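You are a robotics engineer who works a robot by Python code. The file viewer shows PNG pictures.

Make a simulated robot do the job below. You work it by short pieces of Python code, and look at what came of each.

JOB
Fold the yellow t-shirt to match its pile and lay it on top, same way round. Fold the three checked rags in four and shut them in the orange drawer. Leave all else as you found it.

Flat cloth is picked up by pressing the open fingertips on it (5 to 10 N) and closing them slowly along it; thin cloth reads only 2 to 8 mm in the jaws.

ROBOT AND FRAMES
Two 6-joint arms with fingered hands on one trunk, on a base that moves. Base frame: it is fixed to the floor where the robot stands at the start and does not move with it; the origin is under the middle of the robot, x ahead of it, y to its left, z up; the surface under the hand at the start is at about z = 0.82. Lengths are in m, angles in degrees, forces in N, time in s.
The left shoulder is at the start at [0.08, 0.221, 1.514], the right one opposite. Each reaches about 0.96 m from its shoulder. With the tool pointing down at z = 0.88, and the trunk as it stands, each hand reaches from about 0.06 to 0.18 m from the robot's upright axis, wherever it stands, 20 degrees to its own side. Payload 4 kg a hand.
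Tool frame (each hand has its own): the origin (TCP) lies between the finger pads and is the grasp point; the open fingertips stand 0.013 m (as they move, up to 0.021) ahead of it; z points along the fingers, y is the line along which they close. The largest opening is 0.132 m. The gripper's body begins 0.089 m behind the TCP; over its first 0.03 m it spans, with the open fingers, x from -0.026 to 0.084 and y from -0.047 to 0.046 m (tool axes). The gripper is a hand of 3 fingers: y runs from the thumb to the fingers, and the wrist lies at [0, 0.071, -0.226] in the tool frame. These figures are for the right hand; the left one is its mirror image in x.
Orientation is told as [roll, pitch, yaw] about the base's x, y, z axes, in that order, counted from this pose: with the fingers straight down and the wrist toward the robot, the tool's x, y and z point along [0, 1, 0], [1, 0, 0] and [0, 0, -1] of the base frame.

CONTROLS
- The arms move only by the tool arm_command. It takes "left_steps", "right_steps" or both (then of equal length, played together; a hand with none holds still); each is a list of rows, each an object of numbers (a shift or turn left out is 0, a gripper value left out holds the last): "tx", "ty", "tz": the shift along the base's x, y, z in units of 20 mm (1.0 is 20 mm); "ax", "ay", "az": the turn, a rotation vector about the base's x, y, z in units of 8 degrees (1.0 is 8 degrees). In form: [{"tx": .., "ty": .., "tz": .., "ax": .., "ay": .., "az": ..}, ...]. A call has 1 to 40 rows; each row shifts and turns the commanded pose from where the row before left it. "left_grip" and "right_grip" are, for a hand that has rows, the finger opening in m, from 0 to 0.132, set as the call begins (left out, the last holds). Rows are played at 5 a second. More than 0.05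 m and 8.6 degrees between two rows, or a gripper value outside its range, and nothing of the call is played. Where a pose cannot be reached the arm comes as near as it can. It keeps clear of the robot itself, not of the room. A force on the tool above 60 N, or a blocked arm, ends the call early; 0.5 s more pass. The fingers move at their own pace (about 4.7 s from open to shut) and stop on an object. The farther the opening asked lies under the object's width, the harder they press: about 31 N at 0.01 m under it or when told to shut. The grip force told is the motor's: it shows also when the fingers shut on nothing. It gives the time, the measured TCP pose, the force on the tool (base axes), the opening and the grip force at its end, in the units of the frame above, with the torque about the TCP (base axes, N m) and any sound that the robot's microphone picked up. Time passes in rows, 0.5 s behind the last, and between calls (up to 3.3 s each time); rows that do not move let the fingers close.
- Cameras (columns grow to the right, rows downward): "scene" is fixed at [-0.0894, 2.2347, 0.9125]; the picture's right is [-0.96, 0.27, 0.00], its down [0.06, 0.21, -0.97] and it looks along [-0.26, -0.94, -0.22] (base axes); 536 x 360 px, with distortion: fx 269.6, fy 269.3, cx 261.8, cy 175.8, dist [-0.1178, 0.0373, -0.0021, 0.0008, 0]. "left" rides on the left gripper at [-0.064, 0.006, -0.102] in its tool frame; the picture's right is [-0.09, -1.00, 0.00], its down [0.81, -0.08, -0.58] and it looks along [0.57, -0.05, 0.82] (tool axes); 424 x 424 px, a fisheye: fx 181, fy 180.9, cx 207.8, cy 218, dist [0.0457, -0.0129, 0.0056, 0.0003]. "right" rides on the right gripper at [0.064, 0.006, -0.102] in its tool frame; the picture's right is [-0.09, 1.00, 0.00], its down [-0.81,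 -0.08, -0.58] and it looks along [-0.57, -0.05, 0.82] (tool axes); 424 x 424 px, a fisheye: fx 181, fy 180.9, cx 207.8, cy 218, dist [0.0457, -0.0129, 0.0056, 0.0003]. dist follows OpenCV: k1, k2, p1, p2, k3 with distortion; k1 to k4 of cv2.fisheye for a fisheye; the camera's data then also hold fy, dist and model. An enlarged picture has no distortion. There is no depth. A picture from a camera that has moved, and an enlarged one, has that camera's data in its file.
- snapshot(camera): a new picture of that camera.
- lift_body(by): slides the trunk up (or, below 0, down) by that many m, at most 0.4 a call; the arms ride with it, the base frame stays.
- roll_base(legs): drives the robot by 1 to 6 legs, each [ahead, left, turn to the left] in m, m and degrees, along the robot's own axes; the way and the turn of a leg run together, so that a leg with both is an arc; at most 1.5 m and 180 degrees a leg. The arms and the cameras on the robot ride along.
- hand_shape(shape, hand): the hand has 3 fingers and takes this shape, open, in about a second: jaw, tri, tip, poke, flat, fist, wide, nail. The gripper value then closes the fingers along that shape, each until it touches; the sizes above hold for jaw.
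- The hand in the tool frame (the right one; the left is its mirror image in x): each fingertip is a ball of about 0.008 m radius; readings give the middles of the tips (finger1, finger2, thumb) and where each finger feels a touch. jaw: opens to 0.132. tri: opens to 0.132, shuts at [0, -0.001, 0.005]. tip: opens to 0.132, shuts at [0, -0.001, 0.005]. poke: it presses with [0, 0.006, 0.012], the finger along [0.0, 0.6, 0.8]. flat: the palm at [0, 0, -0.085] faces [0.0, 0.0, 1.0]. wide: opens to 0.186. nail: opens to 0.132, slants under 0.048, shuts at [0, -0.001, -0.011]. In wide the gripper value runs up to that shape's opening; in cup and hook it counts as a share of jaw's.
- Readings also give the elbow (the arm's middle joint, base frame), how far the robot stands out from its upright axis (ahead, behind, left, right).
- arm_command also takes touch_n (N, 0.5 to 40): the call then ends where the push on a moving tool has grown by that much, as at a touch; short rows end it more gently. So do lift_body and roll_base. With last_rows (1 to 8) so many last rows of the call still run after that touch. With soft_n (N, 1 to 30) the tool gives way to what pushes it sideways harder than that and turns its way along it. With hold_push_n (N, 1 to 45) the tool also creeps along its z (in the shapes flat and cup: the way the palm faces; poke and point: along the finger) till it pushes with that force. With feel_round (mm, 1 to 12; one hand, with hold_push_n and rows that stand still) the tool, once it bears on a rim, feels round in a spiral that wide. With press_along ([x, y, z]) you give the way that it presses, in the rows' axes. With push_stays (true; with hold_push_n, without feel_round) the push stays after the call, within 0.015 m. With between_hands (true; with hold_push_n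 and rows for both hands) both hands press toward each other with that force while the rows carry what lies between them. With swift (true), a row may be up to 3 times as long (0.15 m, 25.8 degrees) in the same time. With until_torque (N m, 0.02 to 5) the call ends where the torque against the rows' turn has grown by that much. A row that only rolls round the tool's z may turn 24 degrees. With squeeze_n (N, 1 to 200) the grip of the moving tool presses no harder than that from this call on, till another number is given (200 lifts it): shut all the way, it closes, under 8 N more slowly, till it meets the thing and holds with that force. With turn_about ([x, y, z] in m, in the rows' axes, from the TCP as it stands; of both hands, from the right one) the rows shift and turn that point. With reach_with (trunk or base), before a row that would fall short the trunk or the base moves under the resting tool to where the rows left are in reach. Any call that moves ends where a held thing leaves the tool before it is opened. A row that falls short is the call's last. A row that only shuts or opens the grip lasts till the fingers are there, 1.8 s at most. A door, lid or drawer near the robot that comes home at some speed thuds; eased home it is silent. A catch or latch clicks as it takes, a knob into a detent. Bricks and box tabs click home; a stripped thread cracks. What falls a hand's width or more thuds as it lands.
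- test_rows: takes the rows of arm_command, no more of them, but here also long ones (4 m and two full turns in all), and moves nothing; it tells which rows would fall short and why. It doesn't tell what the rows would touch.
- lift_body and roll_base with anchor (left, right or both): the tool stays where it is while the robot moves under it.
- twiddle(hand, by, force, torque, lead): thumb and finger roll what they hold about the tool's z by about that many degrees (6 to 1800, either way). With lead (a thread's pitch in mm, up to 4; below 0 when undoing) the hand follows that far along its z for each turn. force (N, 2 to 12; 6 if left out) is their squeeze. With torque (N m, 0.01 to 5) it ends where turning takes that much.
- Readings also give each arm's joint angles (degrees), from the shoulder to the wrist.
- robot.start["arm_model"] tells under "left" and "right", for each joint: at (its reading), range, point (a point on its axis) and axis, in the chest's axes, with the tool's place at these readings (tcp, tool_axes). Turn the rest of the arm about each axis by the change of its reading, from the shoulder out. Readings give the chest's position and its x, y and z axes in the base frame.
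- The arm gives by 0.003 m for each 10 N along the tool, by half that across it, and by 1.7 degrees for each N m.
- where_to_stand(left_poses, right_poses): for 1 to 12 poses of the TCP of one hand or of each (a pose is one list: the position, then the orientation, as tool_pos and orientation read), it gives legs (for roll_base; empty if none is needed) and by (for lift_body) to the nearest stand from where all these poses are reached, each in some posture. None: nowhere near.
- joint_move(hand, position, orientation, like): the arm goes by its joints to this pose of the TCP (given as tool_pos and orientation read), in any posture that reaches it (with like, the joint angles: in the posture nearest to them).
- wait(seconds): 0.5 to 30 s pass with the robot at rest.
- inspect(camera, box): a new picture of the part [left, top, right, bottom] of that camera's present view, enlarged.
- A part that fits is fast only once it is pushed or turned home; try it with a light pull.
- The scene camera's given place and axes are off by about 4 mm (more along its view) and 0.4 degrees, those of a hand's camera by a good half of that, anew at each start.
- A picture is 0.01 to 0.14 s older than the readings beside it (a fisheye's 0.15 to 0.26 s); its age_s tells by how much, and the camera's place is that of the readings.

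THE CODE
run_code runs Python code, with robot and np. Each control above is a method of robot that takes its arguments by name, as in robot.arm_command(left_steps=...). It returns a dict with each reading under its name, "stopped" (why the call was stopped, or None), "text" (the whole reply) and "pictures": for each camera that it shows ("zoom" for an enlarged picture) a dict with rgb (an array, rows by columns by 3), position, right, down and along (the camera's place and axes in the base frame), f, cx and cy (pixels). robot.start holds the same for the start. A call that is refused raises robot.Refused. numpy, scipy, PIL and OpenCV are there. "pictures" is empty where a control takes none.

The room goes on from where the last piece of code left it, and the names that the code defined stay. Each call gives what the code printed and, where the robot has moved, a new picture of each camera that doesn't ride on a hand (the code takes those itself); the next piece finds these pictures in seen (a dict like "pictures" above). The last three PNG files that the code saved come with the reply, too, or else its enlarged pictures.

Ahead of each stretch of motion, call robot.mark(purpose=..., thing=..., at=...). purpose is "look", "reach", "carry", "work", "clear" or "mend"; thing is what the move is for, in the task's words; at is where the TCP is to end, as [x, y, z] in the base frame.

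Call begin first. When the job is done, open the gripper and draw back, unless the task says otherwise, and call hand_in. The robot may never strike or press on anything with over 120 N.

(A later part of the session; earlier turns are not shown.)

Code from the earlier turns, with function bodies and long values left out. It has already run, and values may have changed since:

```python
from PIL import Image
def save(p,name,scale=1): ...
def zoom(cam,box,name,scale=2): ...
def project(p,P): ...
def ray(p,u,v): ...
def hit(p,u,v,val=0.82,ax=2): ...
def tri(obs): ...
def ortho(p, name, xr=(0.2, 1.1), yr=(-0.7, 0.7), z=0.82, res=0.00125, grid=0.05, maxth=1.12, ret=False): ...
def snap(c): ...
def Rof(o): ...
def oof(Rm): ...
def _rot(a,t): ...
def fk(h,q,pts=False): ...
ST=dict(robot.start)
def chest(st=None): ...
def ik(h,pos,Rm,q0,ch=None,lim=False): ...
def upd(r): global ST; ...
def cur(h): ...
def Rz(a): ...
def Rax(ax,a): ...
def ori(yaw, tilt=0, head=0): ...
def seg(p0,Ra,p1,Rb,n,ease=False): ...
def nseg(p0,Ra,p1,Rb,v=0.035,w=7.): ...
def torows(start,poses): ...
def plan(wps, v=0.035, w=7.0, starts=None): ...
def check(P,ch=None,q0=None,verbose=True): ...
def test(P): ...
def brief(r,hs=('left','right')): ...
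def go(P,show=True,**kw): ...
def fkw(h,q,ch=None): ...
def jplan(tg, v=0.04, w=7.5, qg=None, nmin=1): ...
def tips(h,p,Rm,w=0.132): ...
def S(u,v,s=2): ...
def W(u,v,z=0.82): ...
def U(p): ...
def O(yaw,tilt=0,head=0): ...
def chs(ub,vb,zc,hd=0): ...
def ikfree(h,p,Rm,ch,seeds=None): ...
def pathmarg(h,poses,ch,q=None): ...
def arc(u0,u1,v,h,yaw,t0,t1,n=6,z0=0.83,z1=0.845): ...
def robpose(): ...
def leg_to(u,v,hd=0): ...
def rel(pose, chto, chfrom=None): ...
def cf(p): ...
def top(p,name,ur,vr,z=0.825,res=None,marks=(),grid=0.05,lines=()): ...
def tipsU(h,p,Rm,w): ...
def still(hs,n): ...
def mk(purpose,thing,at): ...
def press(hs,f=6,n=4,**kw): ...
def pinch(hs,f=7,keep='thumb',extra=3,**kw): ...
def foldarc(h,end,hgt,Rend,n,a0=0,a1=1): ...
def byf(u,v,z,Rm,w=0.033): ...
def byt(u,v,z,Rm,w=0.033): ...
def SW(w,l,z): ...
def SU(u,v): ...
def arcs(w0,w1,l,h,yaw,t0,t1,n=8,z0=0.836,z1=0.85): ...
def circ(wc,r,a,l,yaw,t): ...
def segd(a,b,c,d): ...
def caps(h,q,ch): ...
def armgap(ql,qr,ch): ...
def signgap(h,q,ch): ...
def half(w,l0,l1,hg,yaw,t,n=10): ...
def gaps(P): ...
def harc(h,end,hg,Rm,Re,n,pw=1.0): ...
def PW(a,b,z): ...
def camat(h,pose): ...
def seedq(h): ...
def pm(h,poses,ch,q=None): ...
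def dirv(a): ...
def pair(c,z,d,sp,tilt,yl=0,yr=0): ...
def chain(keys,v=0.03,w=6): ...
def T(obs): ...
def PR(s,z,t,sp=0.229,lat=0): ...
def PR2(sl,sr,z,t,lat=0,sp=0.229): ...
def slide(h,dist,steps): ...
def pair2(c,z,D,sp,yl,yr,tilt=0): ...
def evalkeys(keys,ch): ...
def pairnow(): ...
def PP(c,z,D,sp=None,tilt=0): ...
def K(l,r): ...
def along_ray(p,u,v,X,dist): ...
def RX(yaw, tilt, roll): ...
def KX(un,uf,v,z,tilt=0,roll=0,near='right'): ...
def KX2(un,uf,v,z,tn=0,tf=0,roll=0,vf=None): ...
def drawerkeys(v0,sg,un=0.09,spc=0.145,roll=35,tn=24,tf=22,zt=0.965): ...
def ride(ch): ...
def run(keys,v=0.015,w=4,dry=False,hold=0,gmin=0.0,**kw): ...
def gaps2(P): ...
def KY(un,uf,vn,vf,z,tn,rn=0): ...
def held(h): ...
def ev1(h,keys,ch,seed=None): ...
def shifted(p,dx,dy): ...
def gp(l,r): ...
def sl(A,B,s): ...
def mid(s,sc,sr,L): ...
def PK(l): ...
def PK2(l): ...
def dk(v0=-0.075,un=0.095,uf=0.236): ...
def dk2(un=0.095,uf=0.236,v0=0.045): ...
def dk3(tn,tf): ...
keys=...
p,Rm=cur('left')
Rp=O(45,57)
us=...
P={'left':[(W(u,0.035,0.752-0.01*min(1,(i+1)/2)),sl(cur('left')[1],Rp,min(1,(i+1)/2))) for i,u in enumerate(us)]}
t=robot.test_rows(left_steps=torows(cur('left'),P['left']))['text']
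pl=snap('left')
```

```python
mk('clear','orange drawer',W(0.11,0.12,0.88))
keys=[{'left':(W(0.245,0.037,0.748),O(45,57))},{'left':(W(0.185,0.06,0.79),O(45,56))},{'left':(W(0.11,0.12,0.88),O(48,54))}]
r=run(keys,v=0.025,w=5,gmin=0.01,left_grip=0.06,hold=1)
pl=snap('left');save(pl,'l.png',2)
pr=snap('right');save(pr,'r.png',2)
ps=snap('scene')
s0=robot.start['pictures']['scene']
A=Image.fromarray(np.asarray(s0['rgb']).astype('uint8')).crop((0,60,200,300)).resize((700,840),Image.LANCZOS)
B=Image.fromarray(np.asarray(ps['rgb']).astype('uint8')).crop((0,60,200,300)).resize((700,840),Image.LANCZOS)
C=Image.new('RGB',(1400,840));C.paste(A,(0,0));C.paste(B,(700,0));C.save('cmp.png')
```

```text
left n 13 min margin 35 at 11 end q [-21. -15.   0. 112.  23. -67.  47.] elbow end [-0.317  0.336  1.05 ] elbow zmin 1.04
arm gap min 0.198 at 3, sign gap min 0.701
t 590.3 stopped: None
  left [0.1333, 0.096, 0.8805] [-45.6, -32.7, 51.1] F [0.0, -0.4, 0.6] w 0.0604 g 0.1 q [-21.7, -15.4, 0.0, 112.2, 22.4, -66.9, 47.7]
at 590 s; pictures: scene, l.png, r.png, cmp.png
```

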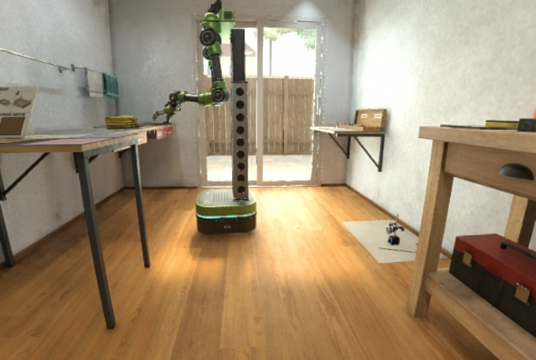

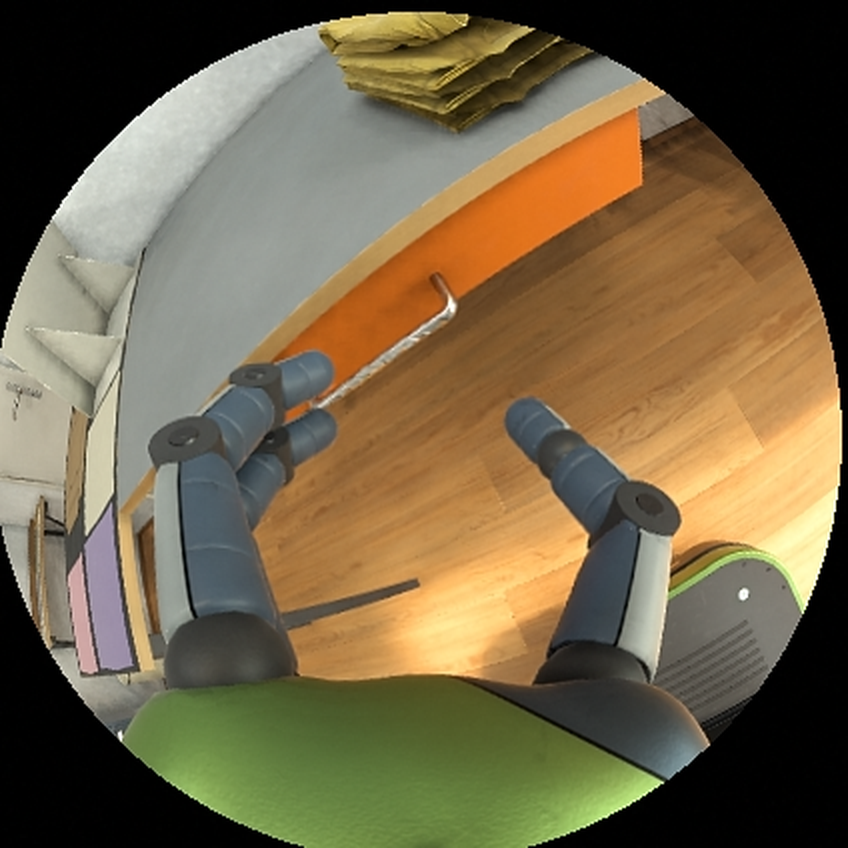

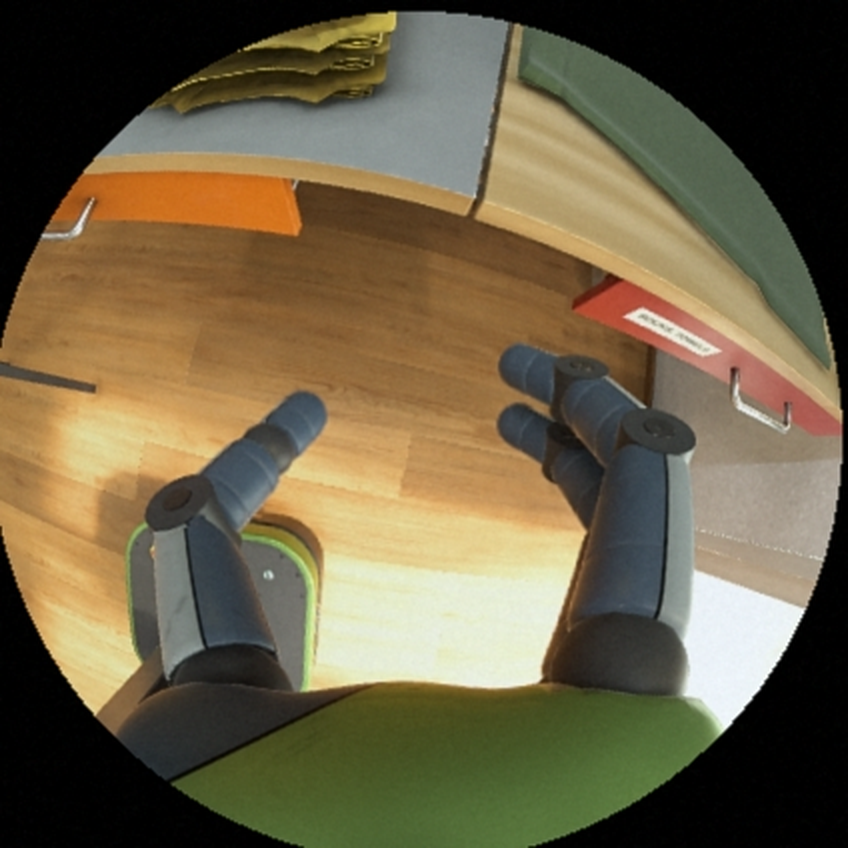

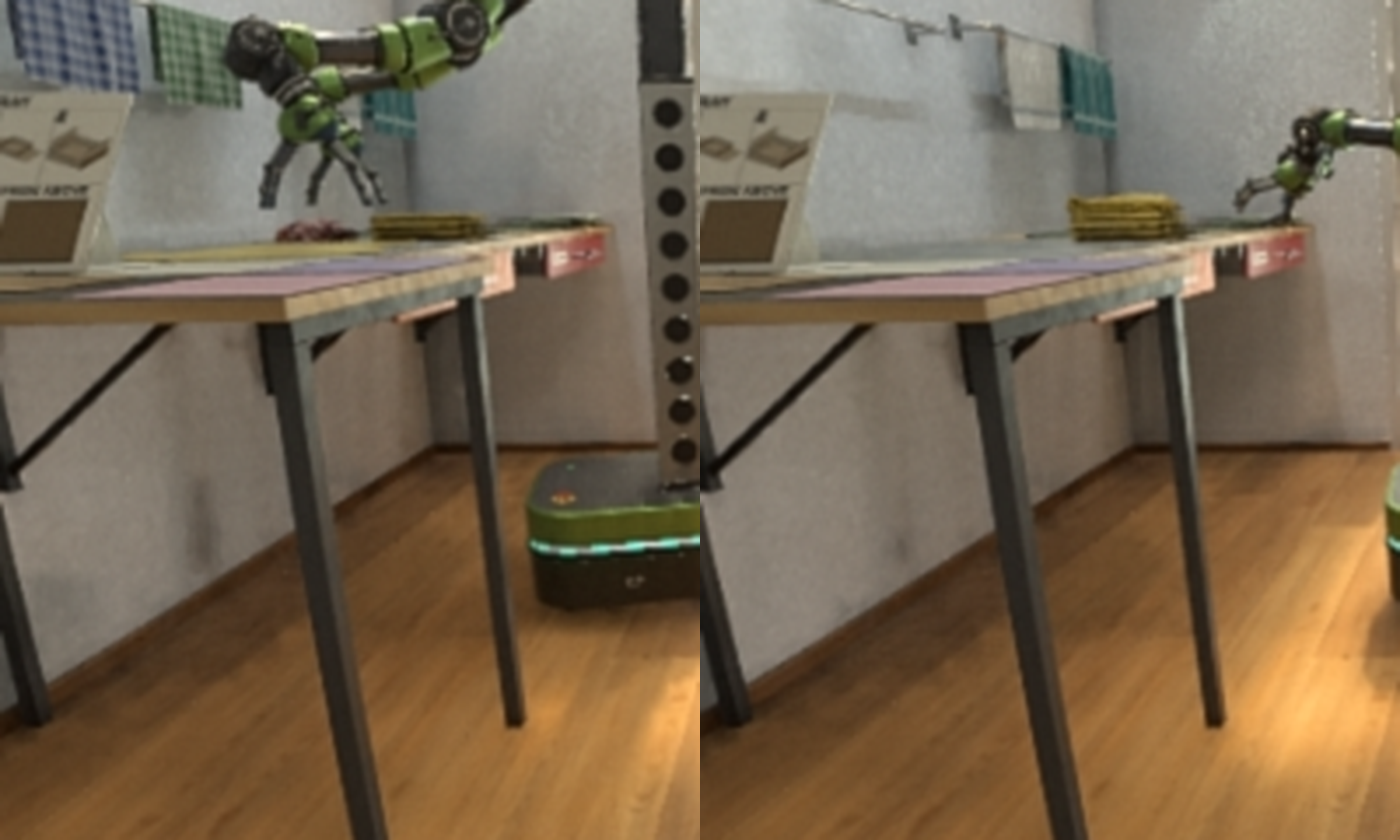

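```python
print('handle',hit(cf(pl),*S(390,354),0.74),hit(cf(pl),*S(450,312),0.74), 'edge',hit(cf(pl),*S(450,190),0.8205))
zs=zoom('scene',[96,104,180,150],'s.png')
print(ST['left_width'],ST['right_width'],ST['left_touch'],ST['right_touch'])
```

```text
handle [0.25 0.17 0.74] [0.25  0.107 0.74 ] edge [0.278 0.052 0.821]
0.0604 0.0595 [[-0.0141, 0.0058, 0.0077], None, None] [None, None, [0.0004, -0.0031, -0.0027]]
at 590 s; pictures: s.png
```

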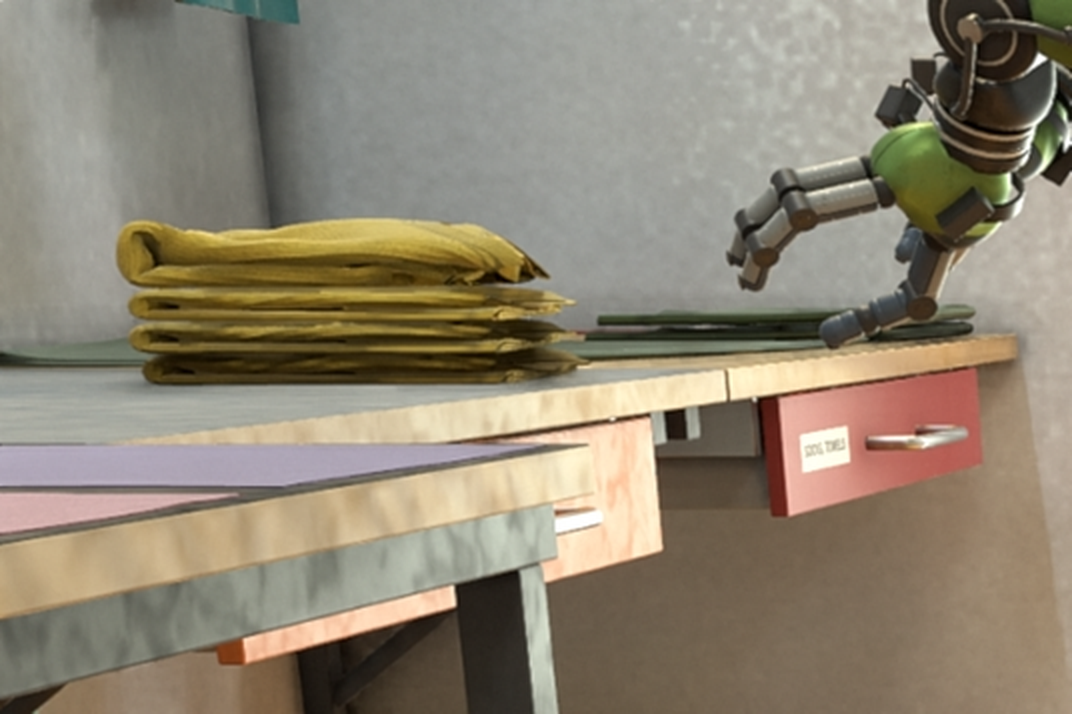

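Request:
hand_in()

```text
Handed in.
```

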